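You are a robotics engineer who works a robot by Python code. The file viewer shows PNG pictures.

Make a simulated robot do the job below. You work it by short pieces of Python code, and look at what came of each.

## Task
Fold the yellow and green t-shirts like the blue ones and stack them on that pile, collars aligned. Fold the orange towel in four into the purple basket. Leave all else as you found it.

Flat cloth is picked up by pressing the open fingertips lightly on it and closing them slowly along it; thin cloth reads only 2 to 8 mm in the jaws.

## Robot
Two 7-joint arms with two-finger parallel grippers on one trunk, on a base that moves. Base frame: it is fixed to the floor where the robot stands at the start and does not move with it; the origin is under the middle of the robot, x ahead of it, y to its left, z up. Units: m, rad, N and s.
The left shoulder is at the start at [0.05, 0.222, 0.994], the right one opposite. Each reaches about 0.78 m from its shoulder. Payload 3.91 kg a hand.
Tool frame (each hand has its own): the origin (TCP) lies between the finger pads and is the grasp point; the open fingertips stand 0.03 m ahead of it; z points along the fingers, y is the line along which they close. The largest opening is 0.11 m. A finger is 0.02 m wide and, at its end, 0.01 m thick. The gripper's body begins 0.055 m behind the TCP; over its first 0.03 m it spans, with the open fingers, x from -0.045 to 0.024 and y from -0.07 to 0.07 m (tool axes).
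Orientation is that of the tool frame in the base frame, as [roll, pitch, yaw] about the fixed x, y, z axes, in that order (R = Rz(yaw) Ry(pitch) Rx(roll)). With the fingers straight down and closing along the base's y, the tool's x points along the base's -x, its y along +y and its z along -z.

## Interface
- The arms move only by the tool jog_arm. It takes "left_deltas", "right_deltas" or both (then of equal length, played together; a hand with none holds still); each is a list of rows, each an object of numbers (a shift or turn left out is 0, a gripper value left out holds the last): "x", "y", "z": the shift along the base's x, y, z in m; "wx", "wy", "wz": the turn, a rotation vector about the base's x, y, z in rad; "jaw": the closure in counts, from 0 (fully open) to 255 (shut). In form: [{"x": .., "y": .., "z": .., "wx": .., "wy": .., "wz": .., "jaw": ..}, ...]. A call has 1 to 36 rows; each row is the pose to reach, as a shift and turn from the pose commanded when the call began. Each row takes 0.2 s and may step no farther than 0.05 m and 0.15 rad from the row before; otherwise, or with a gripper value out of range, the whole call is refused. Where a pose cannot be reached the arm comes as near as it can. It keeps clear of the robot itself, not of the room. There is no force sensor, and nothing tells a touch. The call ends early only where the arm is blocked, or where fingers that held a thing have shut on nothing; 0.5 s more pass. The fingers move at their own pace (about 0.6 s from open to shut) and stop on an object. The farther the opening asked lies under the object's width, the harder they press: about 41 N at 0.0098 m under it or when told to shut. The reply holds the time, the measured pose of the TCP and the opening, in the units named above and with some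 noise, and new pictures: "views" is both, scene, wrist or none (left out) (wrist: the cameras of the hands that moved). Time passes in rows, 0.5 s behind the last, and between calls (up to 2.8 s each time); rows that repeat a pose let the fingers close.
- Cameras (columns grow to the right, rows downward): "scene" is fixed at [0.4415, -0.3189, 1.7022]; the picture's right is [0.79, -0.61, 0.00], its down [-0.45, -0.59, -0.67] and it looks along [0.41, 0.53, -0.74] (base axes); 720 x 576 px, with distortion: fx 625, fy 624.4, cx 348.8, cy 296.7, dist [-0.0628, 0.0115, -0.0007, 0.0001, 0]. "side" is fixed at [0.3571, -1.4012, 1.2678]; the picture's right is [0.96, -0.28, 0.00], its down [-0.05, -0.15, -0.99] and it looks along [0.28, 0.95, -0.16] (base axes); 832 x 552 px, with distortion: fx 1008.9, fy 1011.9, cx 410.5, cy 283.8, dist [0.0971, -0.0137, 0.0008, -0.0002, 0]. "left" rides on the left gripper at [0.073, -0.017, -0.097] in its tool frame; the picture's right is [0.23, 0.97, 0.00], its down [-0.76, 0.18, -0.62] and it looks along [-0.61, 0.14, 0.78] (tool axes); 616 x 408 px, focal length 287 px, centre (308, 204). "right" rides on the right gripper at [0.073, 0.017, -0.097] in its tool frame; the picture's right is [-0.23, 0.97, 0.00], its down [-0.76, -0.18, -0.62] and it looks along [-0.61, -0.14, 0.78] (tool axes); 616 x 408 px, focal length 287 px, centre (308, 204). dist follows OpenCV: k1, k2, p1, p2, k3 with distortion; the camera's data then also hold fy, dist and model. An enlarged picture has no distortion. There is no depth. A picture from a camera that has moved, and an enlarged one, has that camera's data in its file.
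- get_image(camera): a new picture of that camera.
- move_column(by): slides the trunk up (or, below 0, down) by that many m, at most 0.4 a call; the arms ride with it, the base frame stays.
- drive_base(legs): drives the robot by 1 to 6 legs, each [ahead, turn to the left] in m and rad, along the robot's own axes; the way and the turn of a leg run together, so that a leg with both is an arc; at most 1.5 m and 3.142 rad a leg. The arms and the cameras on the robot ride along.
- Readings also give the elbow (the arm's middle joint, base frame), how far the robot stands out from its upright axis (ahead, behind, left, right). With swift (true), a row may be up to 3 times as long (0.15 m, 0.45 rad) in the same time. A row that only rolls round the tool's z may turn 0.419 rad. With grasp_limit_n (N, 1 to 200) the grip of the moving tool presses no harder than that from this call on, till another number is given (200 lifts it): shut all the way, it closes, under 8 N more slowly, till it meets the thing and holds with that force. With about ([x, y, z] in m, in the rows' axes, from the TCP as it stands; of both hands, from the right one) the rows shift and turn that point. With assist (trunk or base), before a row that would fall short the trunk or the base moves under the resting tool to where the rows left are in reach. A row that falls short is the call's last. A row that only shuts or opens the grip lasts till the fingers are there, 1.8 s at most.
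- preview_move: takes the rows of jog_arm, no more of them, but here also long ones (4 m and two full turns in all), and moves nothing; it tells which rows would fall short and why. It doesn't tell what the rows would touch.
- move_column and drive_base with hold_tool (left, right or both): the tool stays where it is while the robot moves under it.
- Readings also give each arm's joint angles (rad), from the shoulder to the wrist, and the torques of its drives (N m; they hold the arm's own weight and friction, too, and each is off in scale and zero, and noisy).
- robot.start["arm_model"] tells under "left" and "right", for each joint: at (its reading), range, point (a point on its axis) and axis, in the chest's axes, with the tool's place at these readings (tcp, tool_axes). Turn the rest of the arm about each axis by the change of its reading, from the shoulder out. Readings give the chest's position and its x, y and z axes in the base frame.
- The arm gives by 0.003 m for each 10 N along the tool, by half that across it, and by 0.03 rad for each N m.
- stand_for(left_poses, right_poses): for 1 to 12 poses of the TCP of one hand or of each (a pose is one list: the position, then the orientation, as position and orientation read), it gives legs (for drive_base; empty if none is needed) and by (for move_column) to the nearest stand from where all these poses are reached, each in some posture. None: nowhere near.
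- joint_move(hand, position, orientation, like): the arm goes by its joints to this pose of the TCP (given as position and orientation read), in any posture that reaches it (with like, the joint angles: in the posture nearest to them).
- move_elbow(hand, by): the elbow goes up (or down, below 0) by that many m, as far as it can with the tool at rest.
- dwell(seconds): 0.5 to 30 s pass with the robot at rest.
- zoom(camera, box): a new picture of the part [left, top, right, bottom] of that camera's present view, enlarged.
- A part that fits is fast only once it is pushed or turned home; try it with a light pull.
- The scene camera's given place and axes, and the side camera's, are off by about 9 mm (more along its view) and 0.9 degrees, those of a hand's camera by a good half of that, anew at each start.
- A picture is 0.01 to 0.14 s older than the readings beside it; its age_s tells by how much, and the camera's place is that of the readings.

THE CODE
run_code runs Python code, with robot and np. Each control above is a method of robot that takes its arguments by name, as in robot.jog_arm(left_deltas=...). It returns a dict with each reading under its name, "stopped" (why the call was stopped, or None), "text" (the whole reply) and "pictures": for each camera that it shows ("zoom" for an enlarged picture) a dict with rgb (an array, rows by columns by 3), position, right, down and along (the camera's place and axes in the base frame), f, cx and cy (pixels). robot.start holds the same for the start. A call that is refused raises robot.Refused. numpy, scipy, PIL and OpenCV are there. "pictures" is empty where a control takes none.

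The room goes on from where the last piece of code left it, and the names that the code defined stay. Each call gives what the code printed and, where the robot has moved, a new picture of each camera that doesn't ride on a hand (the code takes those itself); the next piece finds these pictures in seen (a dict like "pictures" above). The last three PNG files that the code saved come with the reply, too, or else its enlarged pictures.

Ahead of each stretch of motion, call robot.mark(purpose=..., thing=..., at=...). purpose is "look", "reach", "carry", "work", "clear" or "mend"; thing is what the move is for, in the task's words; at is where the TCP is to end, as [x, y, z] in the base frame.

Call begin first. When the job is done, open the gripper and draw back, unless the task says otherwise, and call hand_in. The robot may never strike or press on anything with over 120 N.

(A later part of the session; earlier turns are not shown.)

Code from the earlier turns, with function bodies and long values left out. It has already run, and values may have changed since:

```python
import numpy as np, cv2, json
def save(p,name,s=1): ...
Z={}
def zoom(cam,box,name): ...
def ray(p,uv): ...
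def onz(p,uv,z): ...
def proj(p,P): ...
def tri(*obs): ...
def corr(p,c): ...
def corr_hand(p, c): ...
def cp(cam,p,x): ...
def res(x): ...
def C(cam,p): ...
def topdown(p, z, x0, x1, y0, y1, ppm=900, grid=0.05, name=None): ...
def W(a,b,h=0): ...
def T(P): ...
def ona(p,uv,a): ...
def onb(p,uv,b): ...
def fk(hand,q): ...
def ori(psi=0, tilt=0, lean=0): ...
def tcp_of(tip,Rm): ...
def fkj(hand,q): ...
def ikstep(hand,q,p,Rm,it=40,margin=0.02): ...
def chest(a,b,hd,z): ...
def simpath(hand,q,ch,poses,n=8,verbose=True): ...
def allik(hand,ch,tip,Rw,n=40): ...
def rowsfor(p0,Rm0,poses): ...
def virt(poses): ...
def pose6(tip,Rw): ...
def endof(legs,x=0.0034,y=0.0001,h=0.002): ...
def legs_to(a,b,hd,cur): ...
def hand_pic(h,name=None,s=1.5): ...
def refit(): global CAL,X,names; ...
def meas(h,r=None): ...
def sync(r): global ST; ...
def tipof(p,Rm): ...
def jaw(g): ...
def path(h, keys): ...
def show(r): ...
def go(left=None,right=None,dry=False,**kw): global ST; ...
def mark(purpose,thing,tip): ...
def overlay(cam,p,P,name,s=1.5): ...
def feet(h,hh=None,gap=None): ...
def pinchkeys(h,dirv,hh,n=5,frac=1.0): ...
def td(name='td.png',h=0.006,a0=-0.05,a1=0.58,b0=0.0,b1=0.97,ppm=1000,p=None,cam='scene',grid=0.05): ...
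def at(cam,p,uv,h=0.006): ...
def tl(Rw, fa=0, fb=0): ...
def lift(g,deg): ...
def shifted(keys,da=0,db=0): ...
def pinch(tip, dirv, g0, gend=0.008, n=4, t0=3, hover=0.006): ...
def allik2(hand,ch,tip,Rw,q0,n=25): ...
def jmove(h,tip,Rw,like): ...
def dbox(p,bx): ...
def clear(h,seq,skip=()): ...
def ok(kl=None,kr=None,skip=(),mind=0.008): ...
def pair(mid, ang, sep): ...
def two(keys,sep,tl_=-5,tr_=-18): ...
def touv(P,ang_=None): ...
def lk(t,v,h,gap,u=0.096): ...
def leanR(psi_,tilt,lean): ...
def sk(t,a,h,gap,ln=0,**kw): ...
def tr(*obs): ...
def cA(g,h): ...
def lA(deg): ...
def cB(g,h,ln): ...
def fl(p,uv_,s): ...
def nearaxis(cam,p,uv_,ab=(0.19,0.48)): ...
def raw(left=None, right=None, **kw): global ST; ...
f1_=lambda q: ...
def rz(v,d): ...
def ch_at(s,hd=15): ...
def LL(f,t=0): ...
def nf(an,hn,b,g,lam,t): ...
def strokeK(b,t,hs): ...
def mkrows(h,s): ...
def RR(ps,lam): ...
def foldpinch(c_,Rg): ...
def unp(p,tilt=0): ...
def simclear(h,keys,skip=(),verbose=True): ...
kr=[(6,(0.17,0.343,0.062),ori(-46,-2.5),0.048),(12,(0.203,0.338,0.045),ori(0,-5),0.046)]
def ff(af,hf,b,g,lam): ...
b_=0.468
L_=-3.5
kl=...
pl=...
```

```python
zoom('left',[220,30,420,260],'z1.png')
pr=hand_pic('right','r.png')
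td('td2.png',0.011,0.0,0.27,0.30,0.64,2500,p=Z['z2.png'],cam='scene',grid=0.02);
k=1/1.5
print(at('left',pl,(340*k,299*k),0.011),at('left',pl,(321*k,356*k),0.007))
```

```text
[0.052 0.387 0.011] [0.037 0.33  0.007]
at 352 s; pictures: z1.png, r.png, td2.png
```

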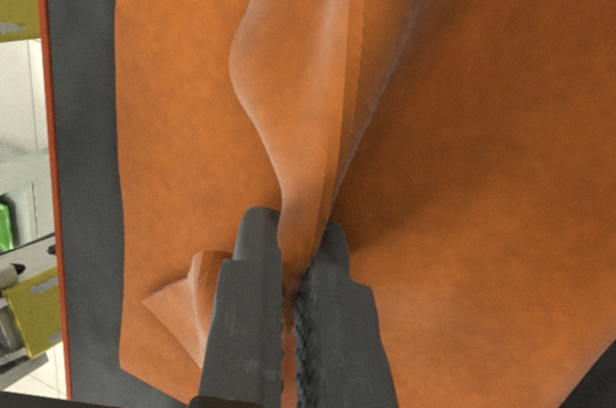

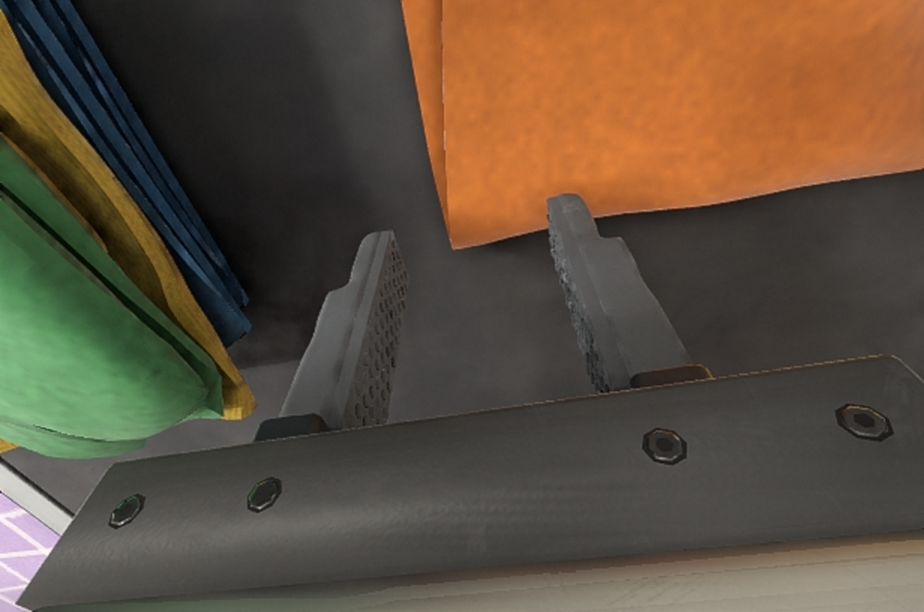

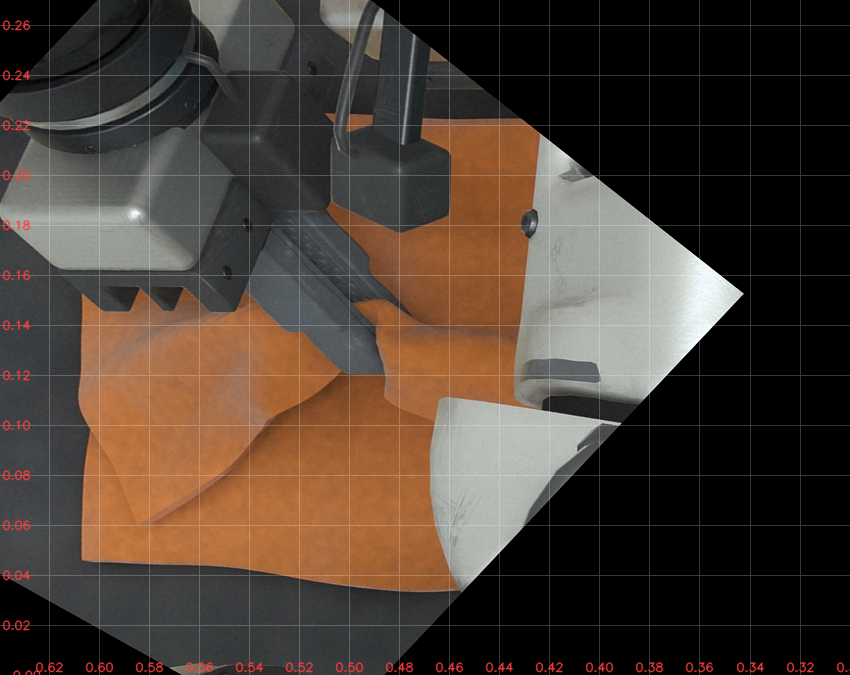

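```python
kl=[(2,ff(0.116,0.034,b_,0.007,-22),LL(-22),0.0),
    (3,ff(0.113,0.031,b_,0.020,-21),LL(-21),0.016),
    (4,ff(0.111,0.028,b_,0.040,-20),LL(-20),0.034),
    (5,ff(0.110,0.025,b_,0.058,-19),LL(-19),0.052),
    (6,ff(0.110,0.024,b_,0.066,-18),LL(-18),0.066)]
if ok(kl):
    mark('mend','orange towel',kl[-1][1]); r=go(kl)
    pl=hand_pic('left','l.png')
    zoom('side',[195,335,335,428],'z1.png'); zoom('scene',[125,295,275,415],'z2.png')
```

```text
t 353.7 stopped None
left tip [0.0786 0.4669 0.0344] cmd [0.0786 0.468  0.0342] gap 0.0656 elb [0.04 0.7  0.38] q [ 1.43  0.29 -2.04  1.72  1.65 -1.21 -0.48] tq [7.58, -0.62, 7.04, 0.33, 0.38, -0.11, 0.02]
right tip [0.2025 0.3369 0.0449] cmd [0.203 0.338 0.045] gap 0.0476 elb [0.21 0.1  0.42] q [ 1.58  0.45 -2.17  1.74 -1.56  0.99 -1.59] tq [12.59, 0.82, 4.67, 1.52, 0.18, -0.07, 0.18]
chest [-0.196  0.324  0.432]
at 354 s; pictures: scene, side, l.png, z1.png, z2.png
```

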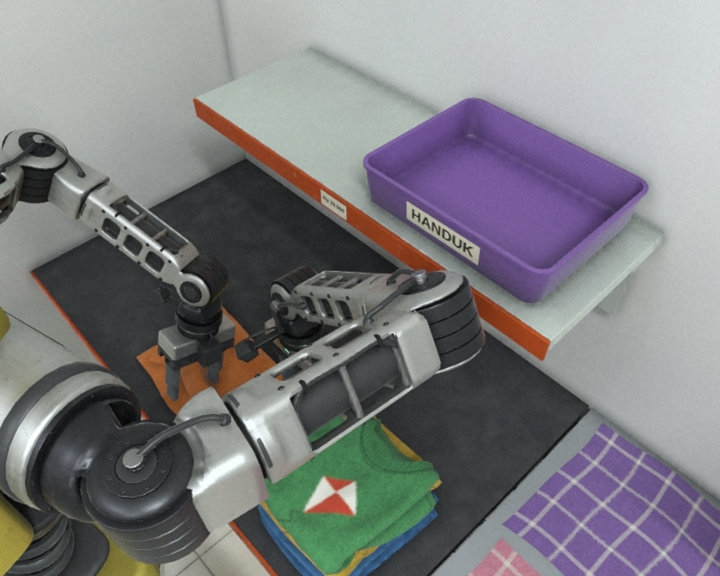

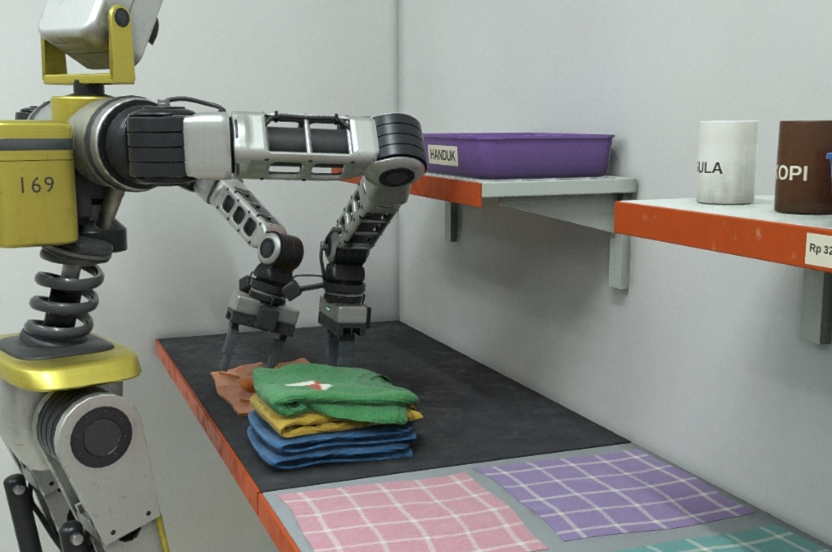

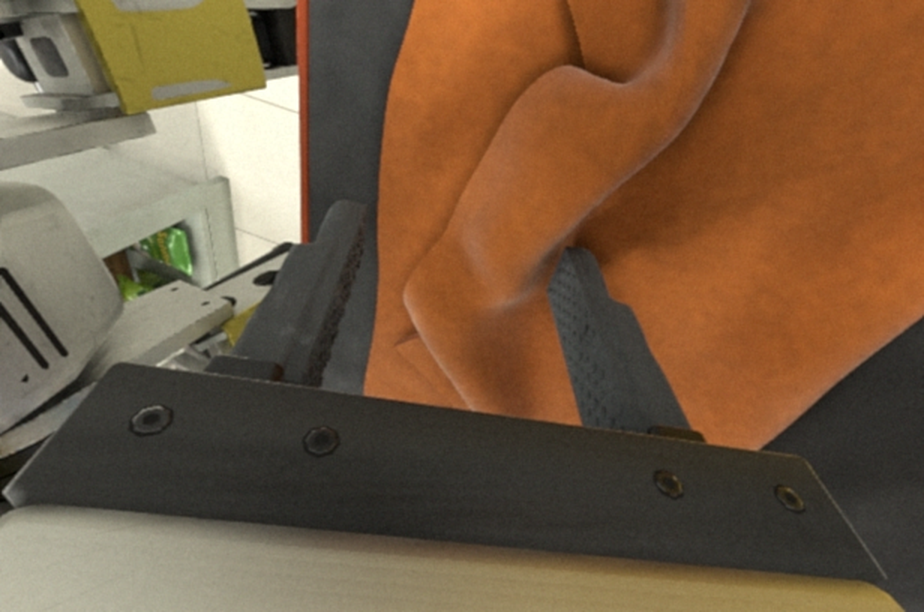

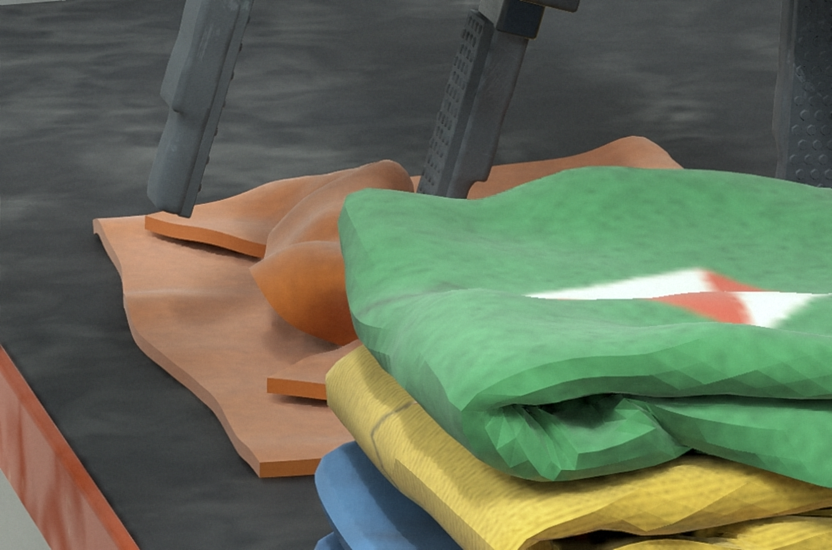

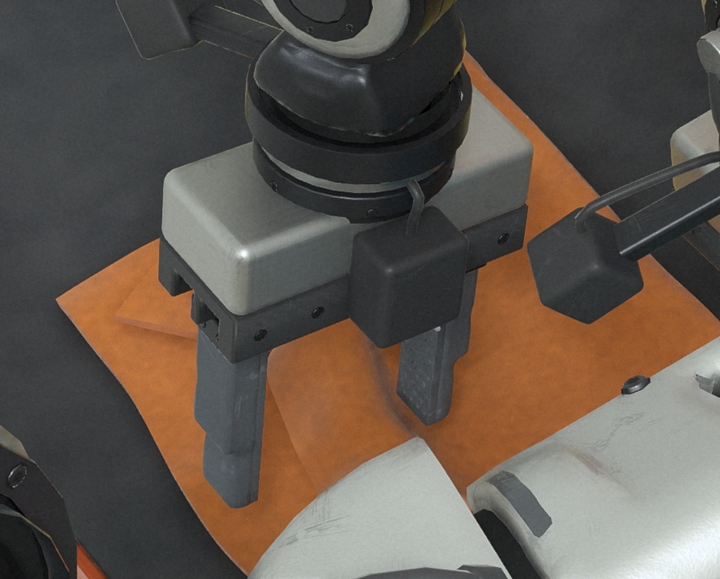

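```python
td('td.png',0.014,0.0,0.27,0.30,0.64,2500,p=pl,cam='left',grid=0.02);
td('td2.png',0.011,0.0,0.27,0.30,0.64,2500,p=Z['z2.png'],cam='scene',grid=0.02);
z1=Z['z1.png']; z2=Z['z2.png']
print('R corner',tr(('left',pl,(396*k,345*k)),('side',z1,(267,379))))
print('L corner',tr(('scene',z2,(116,318)),('side',z1,(145,216))))
print('lower L',tr(('scene',z2,(56,299)),('side',z1,(93,220))))
print('pleat tip',tr(('left',pl,(404*k,297*k)),('side',z1,(250,268))))
print(at('side',z1,(259,462),0.007),at('side',z1,(267,379),0.011))
```

```text
R corner (array([0.054, 0.391, 0.014]), [0.0003, 0.0003])
L corner (array([0.057, 0.581, 0.015]), [0.0001, 0.0001])
lower L (array([0.046, 0.61 , 0.008]), [0.0, 0.0])
pleat tip (array([0.06 , 0.437, 0.033]), [0.0001, 0.0001])
[0.04  0.335 0.007] [0.057 0.401 0.011]
at 354 s; pictures: td.png, td2.png
```

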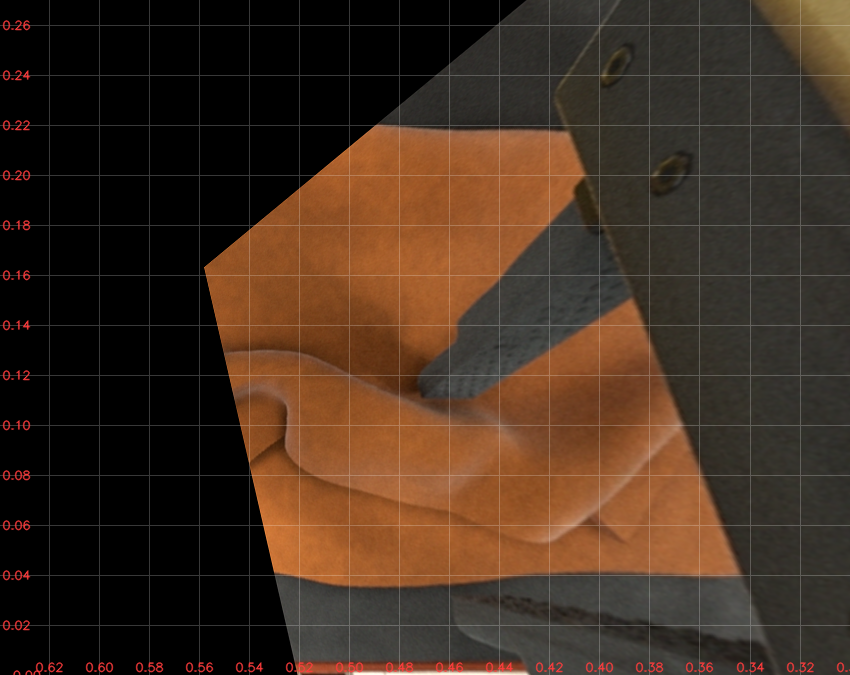

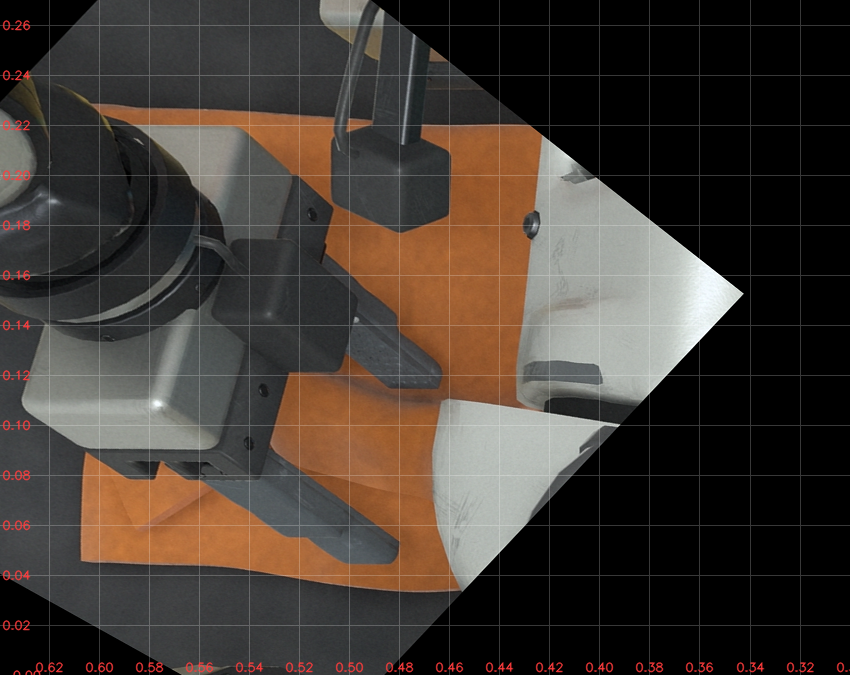

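```python
kl=[(3,(0.082,0.485,0.062),tl(ori(-72,0),-11),0.055),(9,(0.076,0.568,0.052),ori(-26,0),0.02),(13,(0.075,0.576,0.034),ori(0,0),0.004)]
kr=[(3,(0.195,0.338,0.05),None,0.04),(9,(0.10,0.368,0.05),ori(0,0),0.015),(13,(0.071,0.388,0.034),ori(0,0),0.004)]
if ok(kl,kr):
    mark('mend','orange towel',(0.075,0.576,0.034)); r=go(kl,kr)
    pl=hand_pic('left','l.png'); pr=hand_pic('right','r.png')
    zoom('side',[195,335,335,428],'z1.png')
```

```text
right near {'shelf': (0.025, 'elbow', 12), 'basket': (0.031, 'elbow', 7)}
t 357.1 stopped None
left tip [0.0749 0.5749 0.0343] cmd [0.075 0.576 0.034] gap 0.0031 elb [-0.04  0.8   0.4 ] q [ 1.47  0.73 -2.11  2.05  1.19 -1.08  1.15] tq [7.14, -0.6, 6.52, 1.31, 0.15, -0.03, 0.01]
right tip [0.0704 0.3872 0.0339] cmd [0.071 0.388 0.034] gap 0.0031 elb [0.21 0.18 0.41] q [ 1.52  0.15 -2.18  1.99 -1.9   1.04 -0.9 ] tq [10.45, 0.74, 4.24, 2.63, 0.1, -0.14, 0.18]
chest [-0.196  0.324  0.432]
at 357 s; pictures: scene, side, l.png, r.png, z1.png
```

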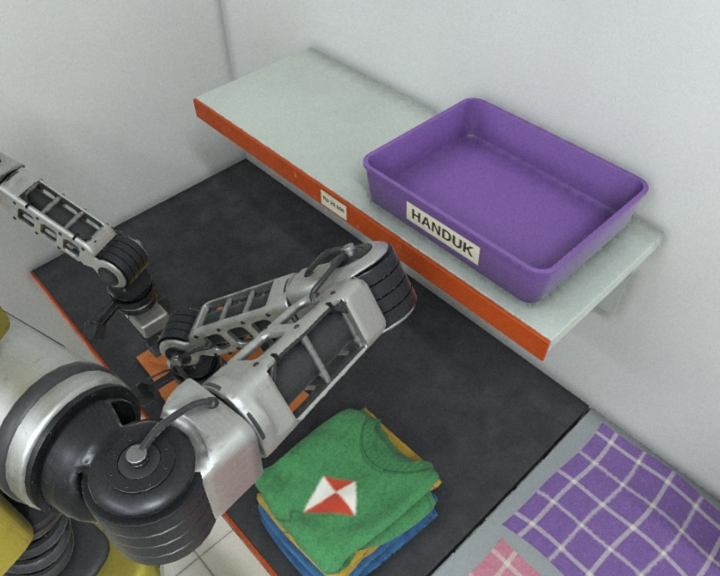

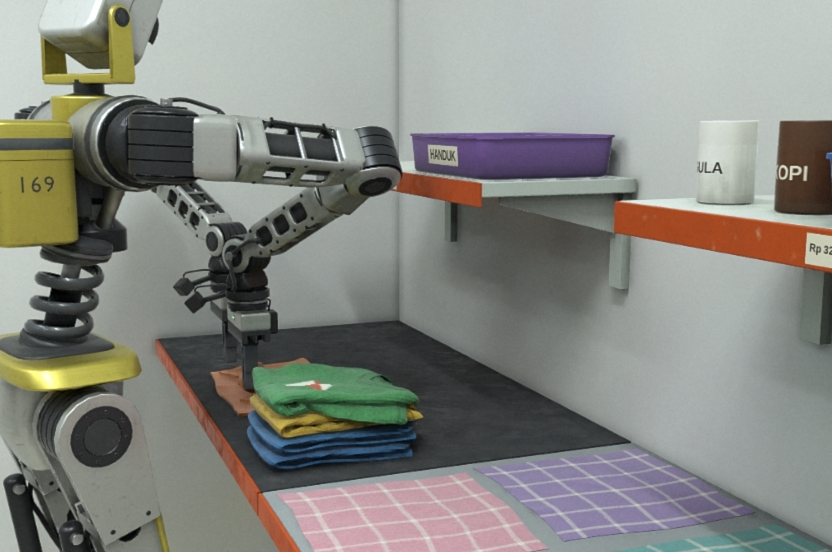

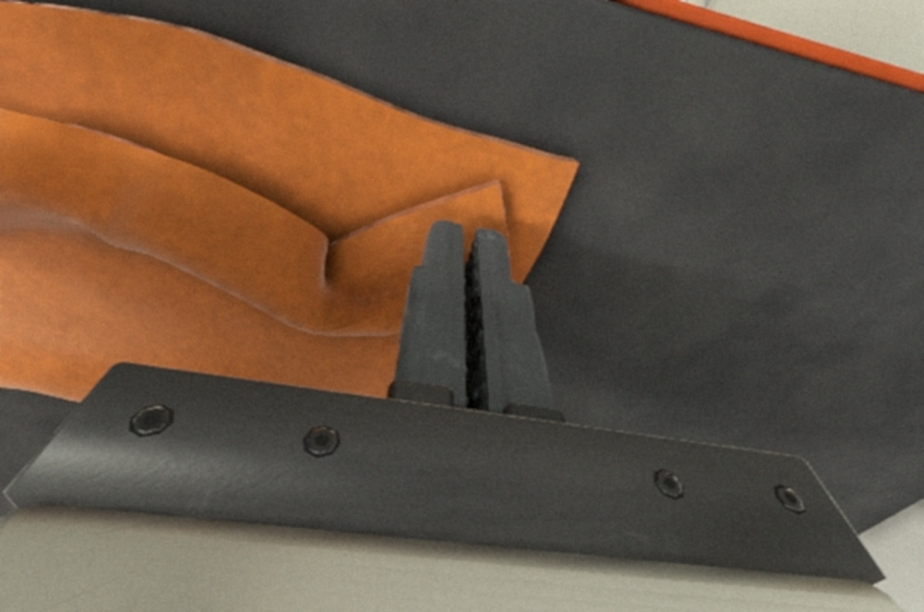

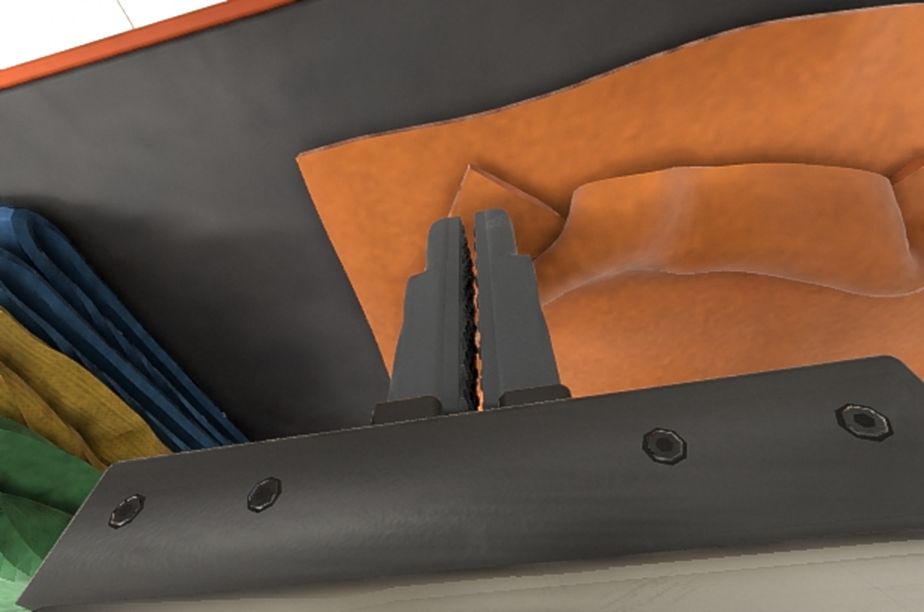

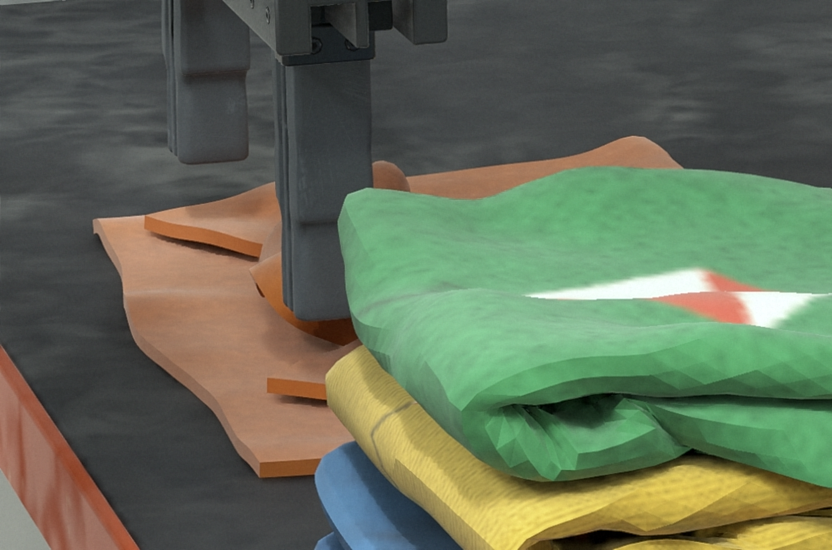

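```python
for uv in [(469,165),(566,218),(450,215),(577,187),(540,305)]: print('R',uv,at('right',pr,np.array(uv)*k,0.013))
print('R low',at('right',pr,np.array((296,156))*k,0.007))
for uv in [(499,181),(331,243),(511,260)]: print('L',uv,at('left',pl,np.array(uv)*k,0.014))
print('L low',at('left',pl,np.array((579,162))*k,0.007))
print('pleat R',tr(('right',pr,np.array((577,187))*k),('side',z1,(250,268))))
```

```text
R (469, 165) [0.054 0.389 0.013]
R (566, 218) [0.082 0.42  0.013]
R (450, 215) [0.071 0.378 0.013]
R (577, 187) [0.07  0.425 0.013]
R (540, 305) [0.121 0.406 0.013]
R low [0.039 0.33  0.007]
L (499, 181) [0.057 0.585 0.014]
L (331, 243) [0.096 0.528 0.014]
L (511, 260) [0.088 0.599 0.014]
L low [0.046 0.612 0.007]
pleat R (array([0.057, 0.42 , 0.038]), [0.0007, 0.0007])
at 357 s; pictures: none, as the robot has not moved
```

```python
kl=[(2,(0.075,0.579,0.014),None,None),(3,(0.075,0.579,0.0092),None,None),(4,(0.0748,0.5795,0.0090),None,None),(11,(0.060,0.603,0.0090),None,None)]
kr=[(2,(0.072,0.391,0.014),None,None),(3,(0.072,0.391,0.0092),None,None),(4,(0.0718,0.390,0.0090),None,None),(11,(0.057,0.339,0.0090),None,None)]
if ok(kl,kr):
    mark('mend','orange towel',(0.057,0.339,0.009)); r=go(kl,kr)
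    pl=hand_pic('left','l.png'); pr=hand_pic('right','r.png')
    zoom('side',[195,335,335,428],'z1.png')
```

```text
right near {'shelf': (0.02, 'elbow', 11), 'basket': (0.035, 'elbow', 11)}
t 359.8 stopped None
left tip [0.061  0.601  0.0106] cmd [0.06  0.603 0.009] gap 0.0034 elb [-0.07  0.81  0.39] q [ 1.41  0.8  -2.15  2.02  1.12 -1.02  1.09] tq [5.47, 0.68, 4.36, 0.48, -0.04, -0.25, 0.04]
right tip [0.0568 0.3399 0.0101] cmd [0.057 0.339 0.009] gap 0.0031 elb [0.21 0.15 0.39] q [ 1.45  0.26 -2.27  2.1  -2.1   1.03 -0.81] tq [8.14, 0.93, 2.01, 2.83, 0.51, 0.25, 0.15]
chest [-0.196  0.324  0.434]
at 360 s; pictures: scene, side, l.png, r.png, z1.png
```

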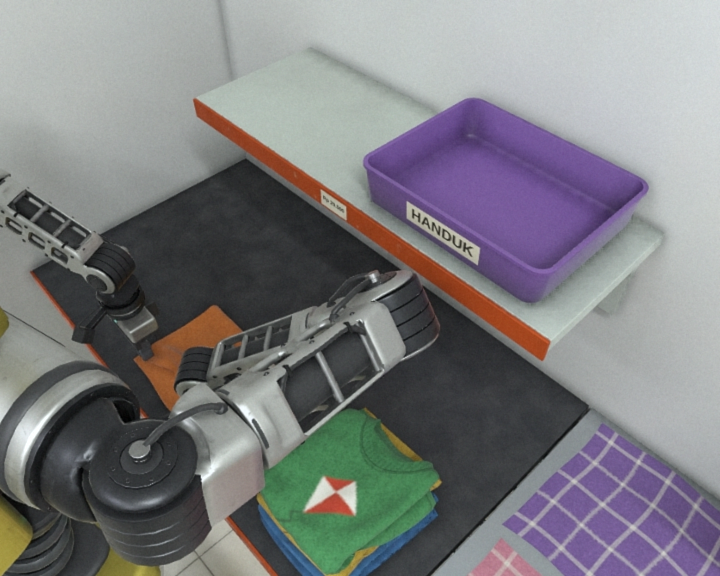

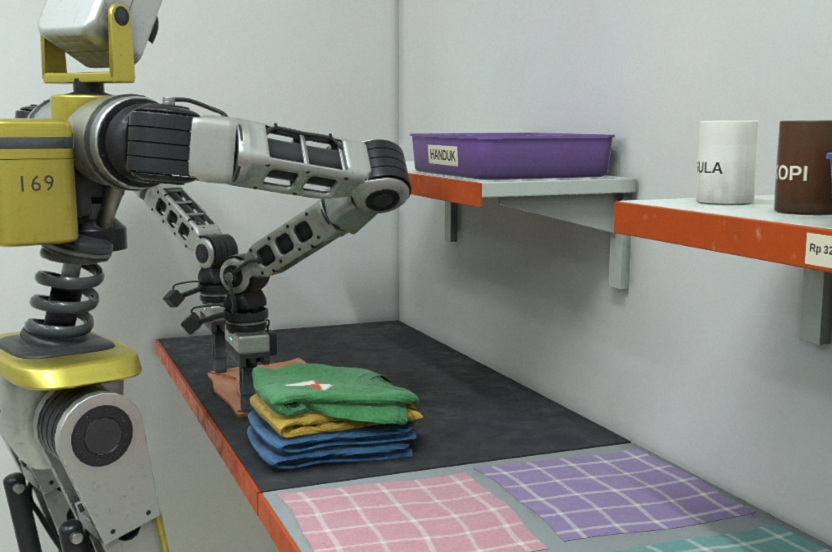

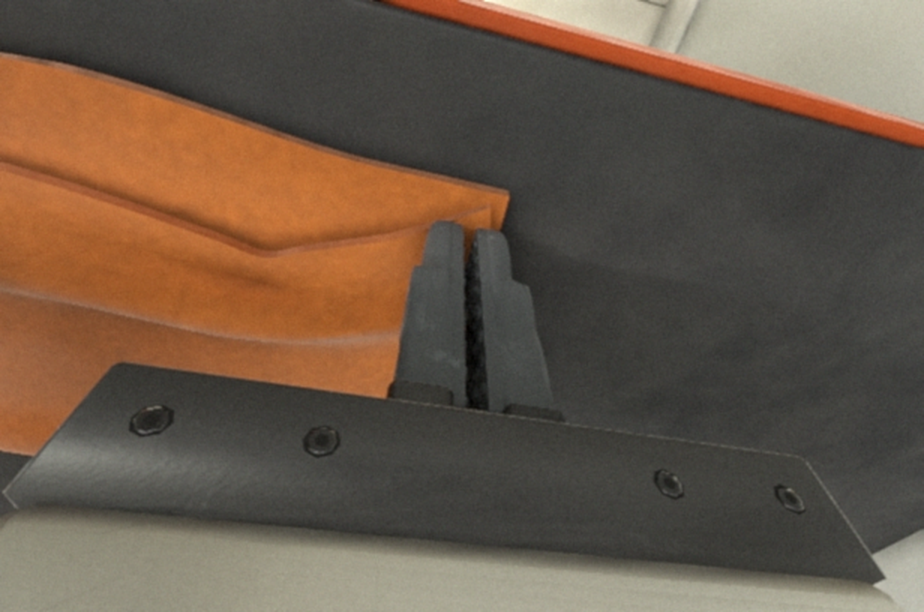

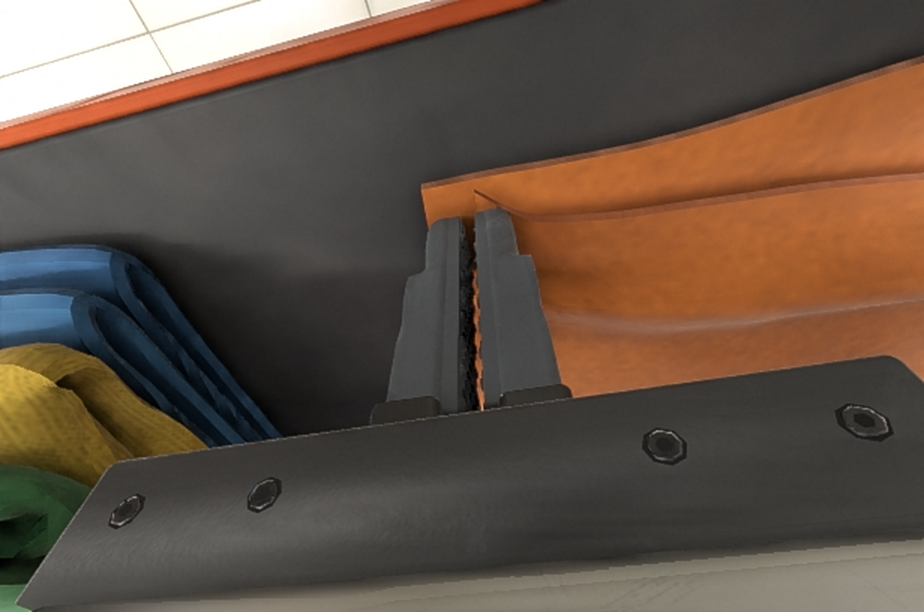

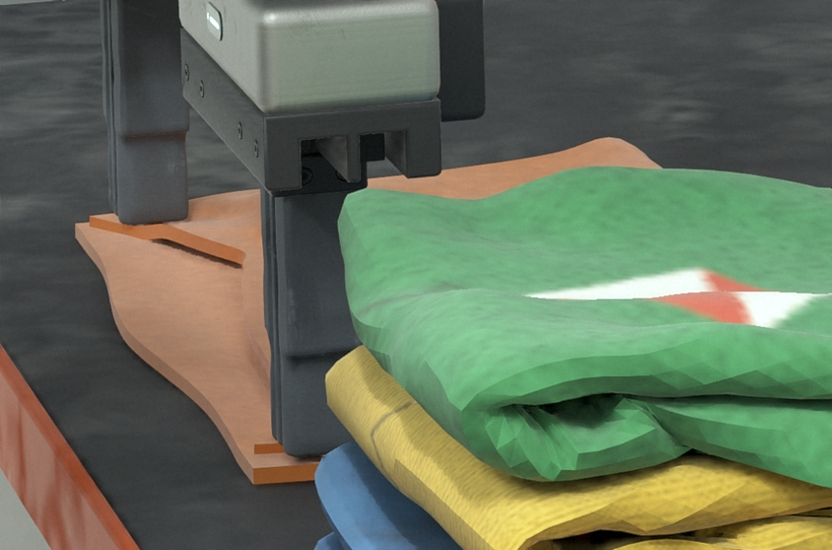

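```python
zoom('scene',[120,290,270,410],'z2.png')
a1=td('t1.png',0.011,0.0,0.27,0.30,0.64,2000,p=pl,cam='left',grid=0.02);
a2=td('t1.png',0.011,0.0,0.27,0.30,0.64,2000,p=pr,cam='right',grid=0.02);
save(np.hstack([a1,a2]),'t1.png')
td('td2.png',0.011,0.0,0.27,0.30,0.64,2500,p=Z['z2.png'],cam='scene',grid=0.02);
```

```text
at 360 s; pictures: z2.png, t1.png, td2.png
```

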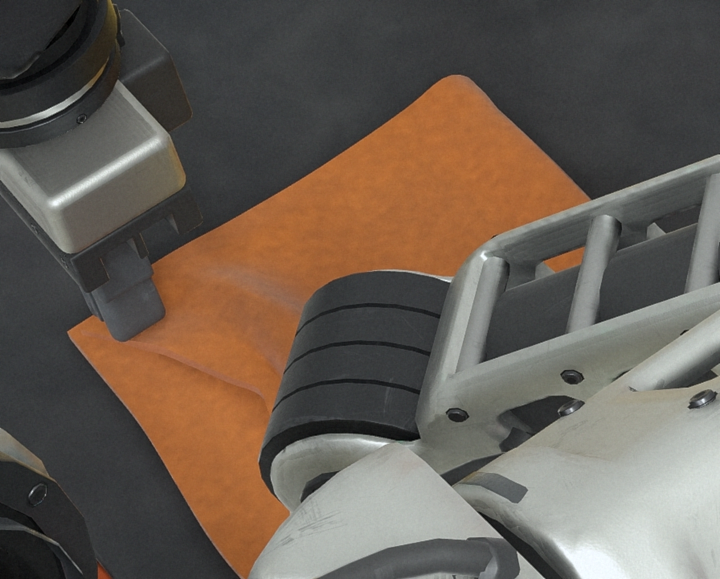

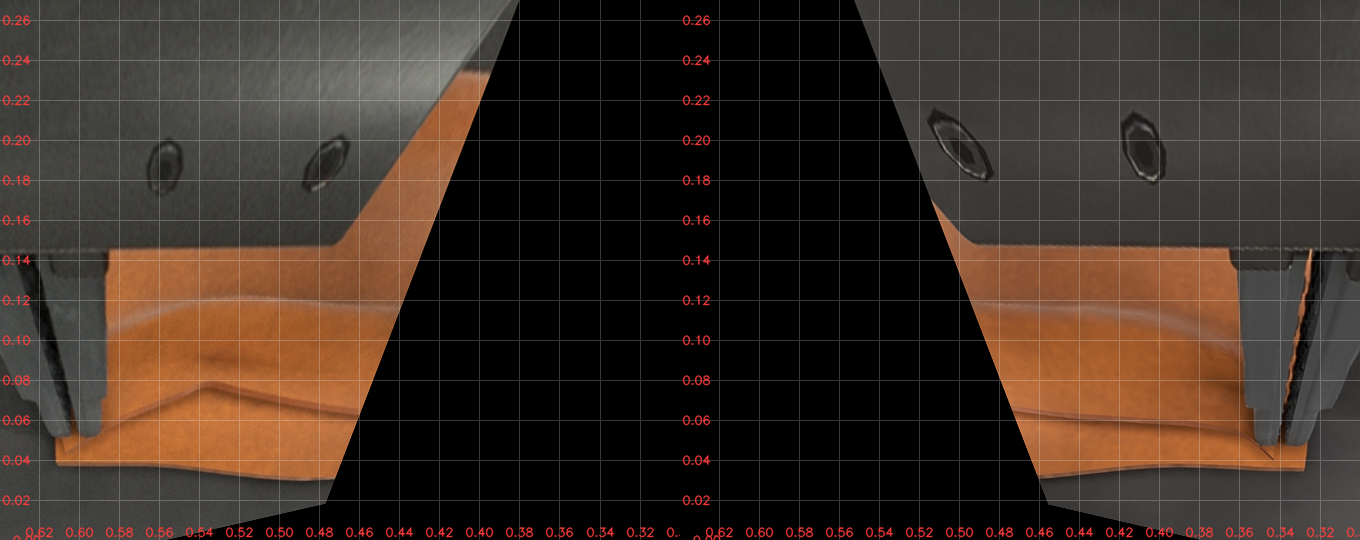

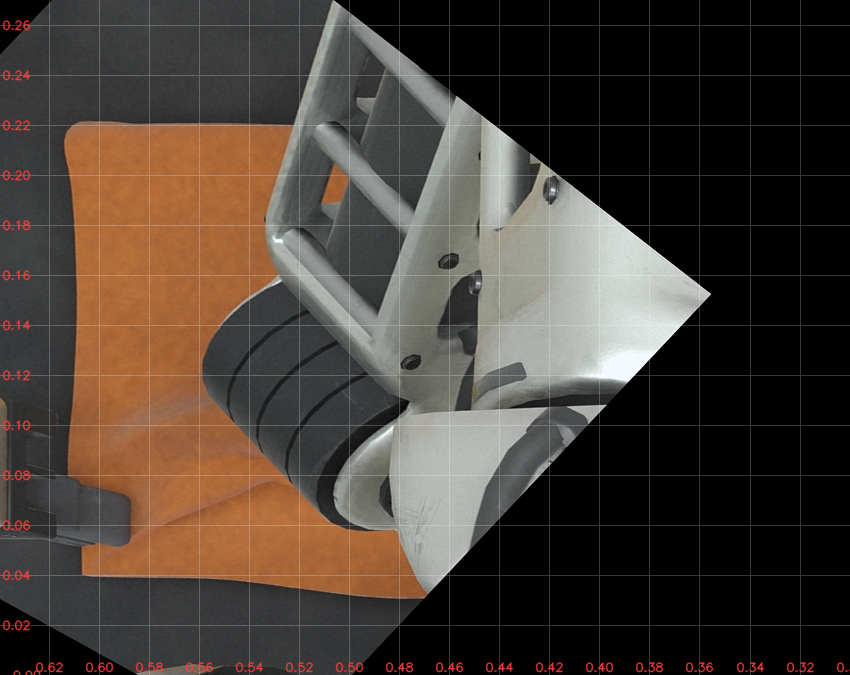

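```python
RL=ori(0,8); RR=ori(0,-6)
kr=[(2,(0.060,0.339,0.028),None,0.012),(8,(0.186,0.338,0.046),RR,0.046),(13,(0.190,0.338,0.038),None,0.046)]
kl=[(2,(0.060,0.602,0.030),None,0.012),(8,(0.064,0.46,0.060),ori(0,6),0.046),(13,(0.066,0.346,0.036),RL,0.046)]
if ok(kl,kr):
    mark('reach','orange towel',(0.066,0.346,0.036)); r=go(kl,kr)
    pl=hand_pic('left','l.png'); pr=hand_pic('right','r.png')
    a1=td('t1.png',0.011,0.0,0.27,0.24,0.58,2000,p=pl,cam='left',grid=0.02);
    a2=td('t1.png',0.011,0.0,0.27,0.24,0.58,2000,p=pr,cam='right',grid=0.02);
    save(np.hstack([a1,a2]),'t1.png')
```

```text
right near {'shelf': (0.02, 'elbow', 1), 'basket': (0.031, 'elbow', 4)}
t 363.2 stopped None
left tip [0.0661 0.3446 0.037 ] cmd [0.066 0.346 0.036] gap 0.0462 elb [0.06 0.62 0.33] q [ 1.26  0.02 -1.97  1.92  0.99 -1.35  1.76] tq [5.86, -2.13, 6.76, 2.05, -0.19, 0.11, 0.06]
right tip [0.19   0.3372 0.0383] cmd [0.19  0.338 0.038] gap 0.0462 elb [0.21 0.1  0.42] q [ 1.57  0.44 -2.18  1.76 -1.58  0.97 -1.55] tq [12.83, 1.75, 4.78, 2.1, 0.19, -0.11, 0.23]
chest [-0.196  0.325  0.432]
at 363 s; pictures: scene, side, l.png, r.png, t1.png
```

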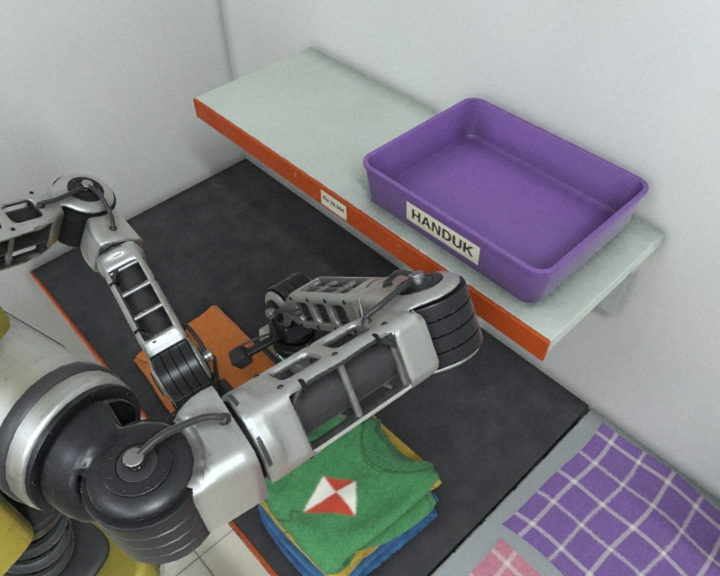

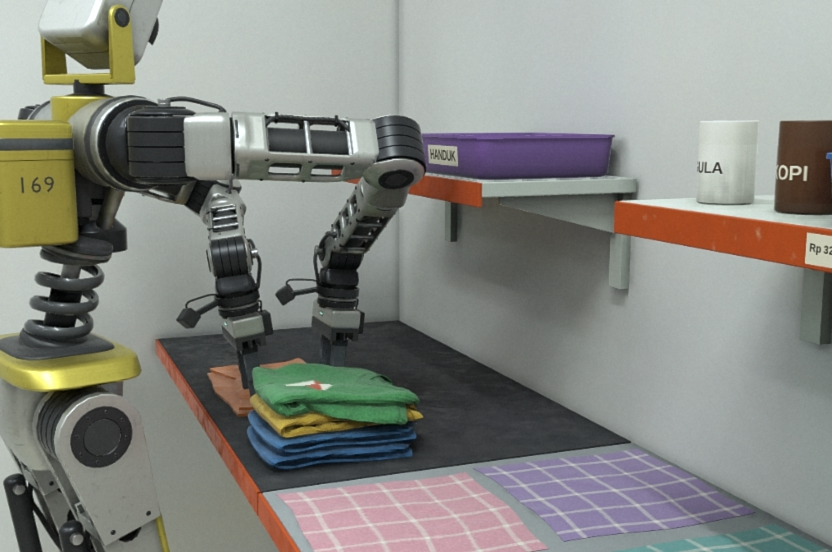

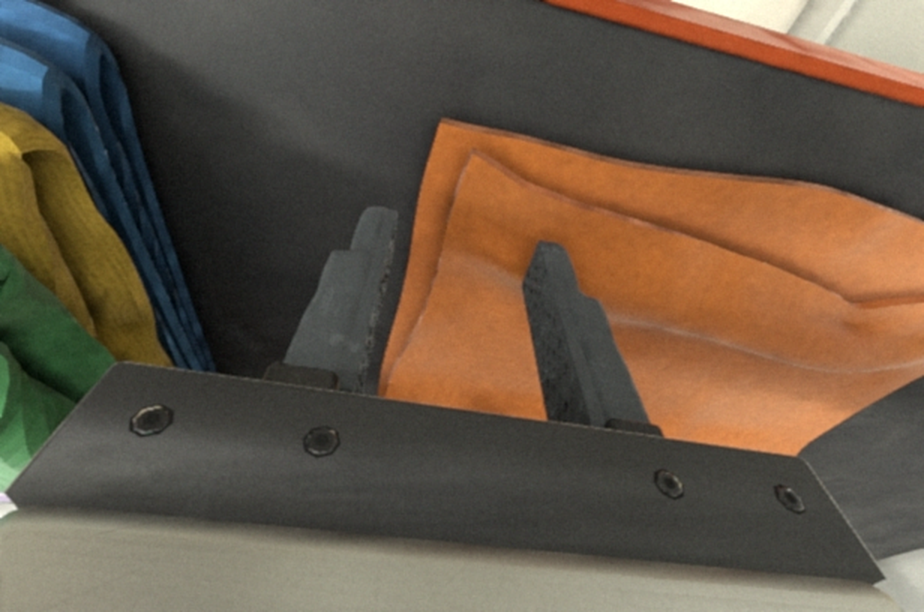

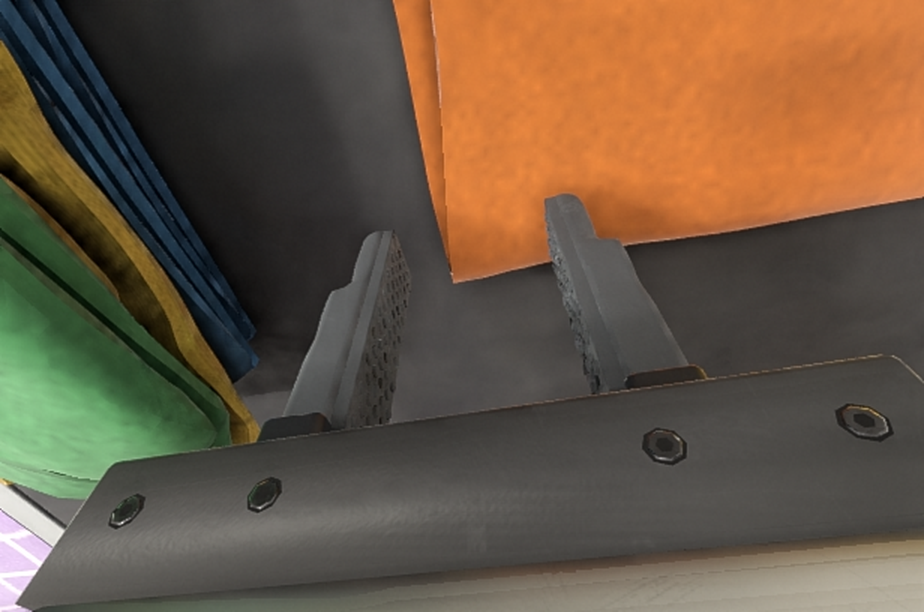

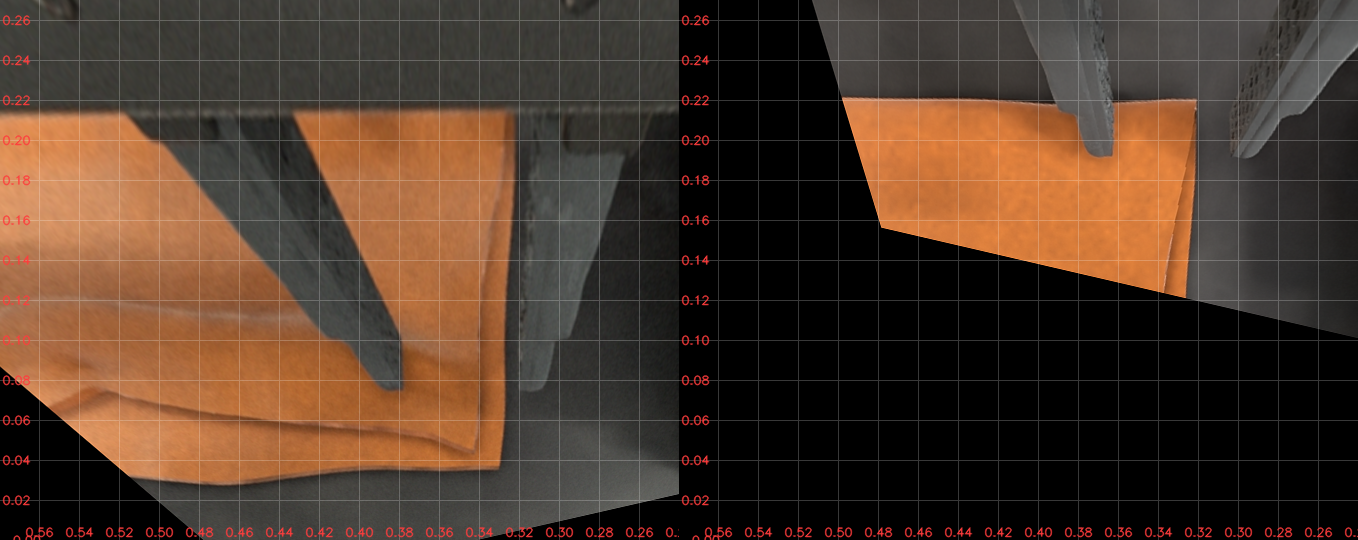

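```python
def edgepinch(a_,bin_,Rg,hin=0.0102,lam=5.5,g0=0.055):
    s=np.sin(np.radians(lam)); P=lambda g,dh=0:(a_,bin_-g/2,hin-(g/2+0.005)*s+dh)
    K=[(2,P(g0,0.008),Rg,g0),(3,P(g0),None,g0),(4,P(g0-0.005),None,g0)]
    gs=[0.047,0.039,0.031,0.023,0.0]; lead=[0.042,0.034,0.026,0.018,0.014]
    for i,(g,gl) in enumerate(zip(gs,lead)): K.append((5+i,P(gl),None,g))
    K.append((10,P(0.014,0.0005),None,0.0))
    return K
RL5=tl(RL,0,5.5); RR5=tl(RR,0,5.5)
kl=edgepinch(0.068,0.379,RL5,0.0102)+[(12,(0.068,0.376,0.030),None,0.0),(14,(0.068,0.390,0.060),tl(RL,0,3),0.0)]
kr=edgepinch(0.192,0.374,RR5,0.0098)+[(12,(0.192,0.371,0.030),None,0.0),(14,(0.192,0.386,0.060),tl(RR,0,3),0.0)]
if ok(kl,kr):
    mark('work','orange towel',(0.068,0.39,0.06)); r=go(kl,kr)
    pl=hand_pic('left','l.png'); pr=hand_pic('right','r.png')
    zoom('side',[195,320,335,413],'z1.png')
```

```text
right near {'shelf': (0.019, 'elbow', 8), 'basket': (0.031, 'elbow', 14)}
t 366.5 stopped None
left tip [0.068  0.3891 0.0607] cmd [0.068 0.39  0.06 ] gap 0.0071 elb [0.06 0.65 0.36] q [ 1.34  0.13 -1.96  2.04  1.04 -1.39  1.74] tq [6.33, -2.18, 6.65, 1.23, -0.03, -0.06, 0.04]
right tip [0.191  0.3856 0.0601] cmd [0.192 0.386 0.06 ] gap 0.0075 elb [0.21 0.13 0.43] q [ 1.58  0.35 -2.11  1.7  -1.51  0.98 -1.56] tq [12.7, 0.82, 4.12, 0.94, 0.24, 0.05, 0.23]
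chest [-0.196  0.324  0.432]
at 366 s; pictures: scene, side, l.png, r.png, z1.png
```

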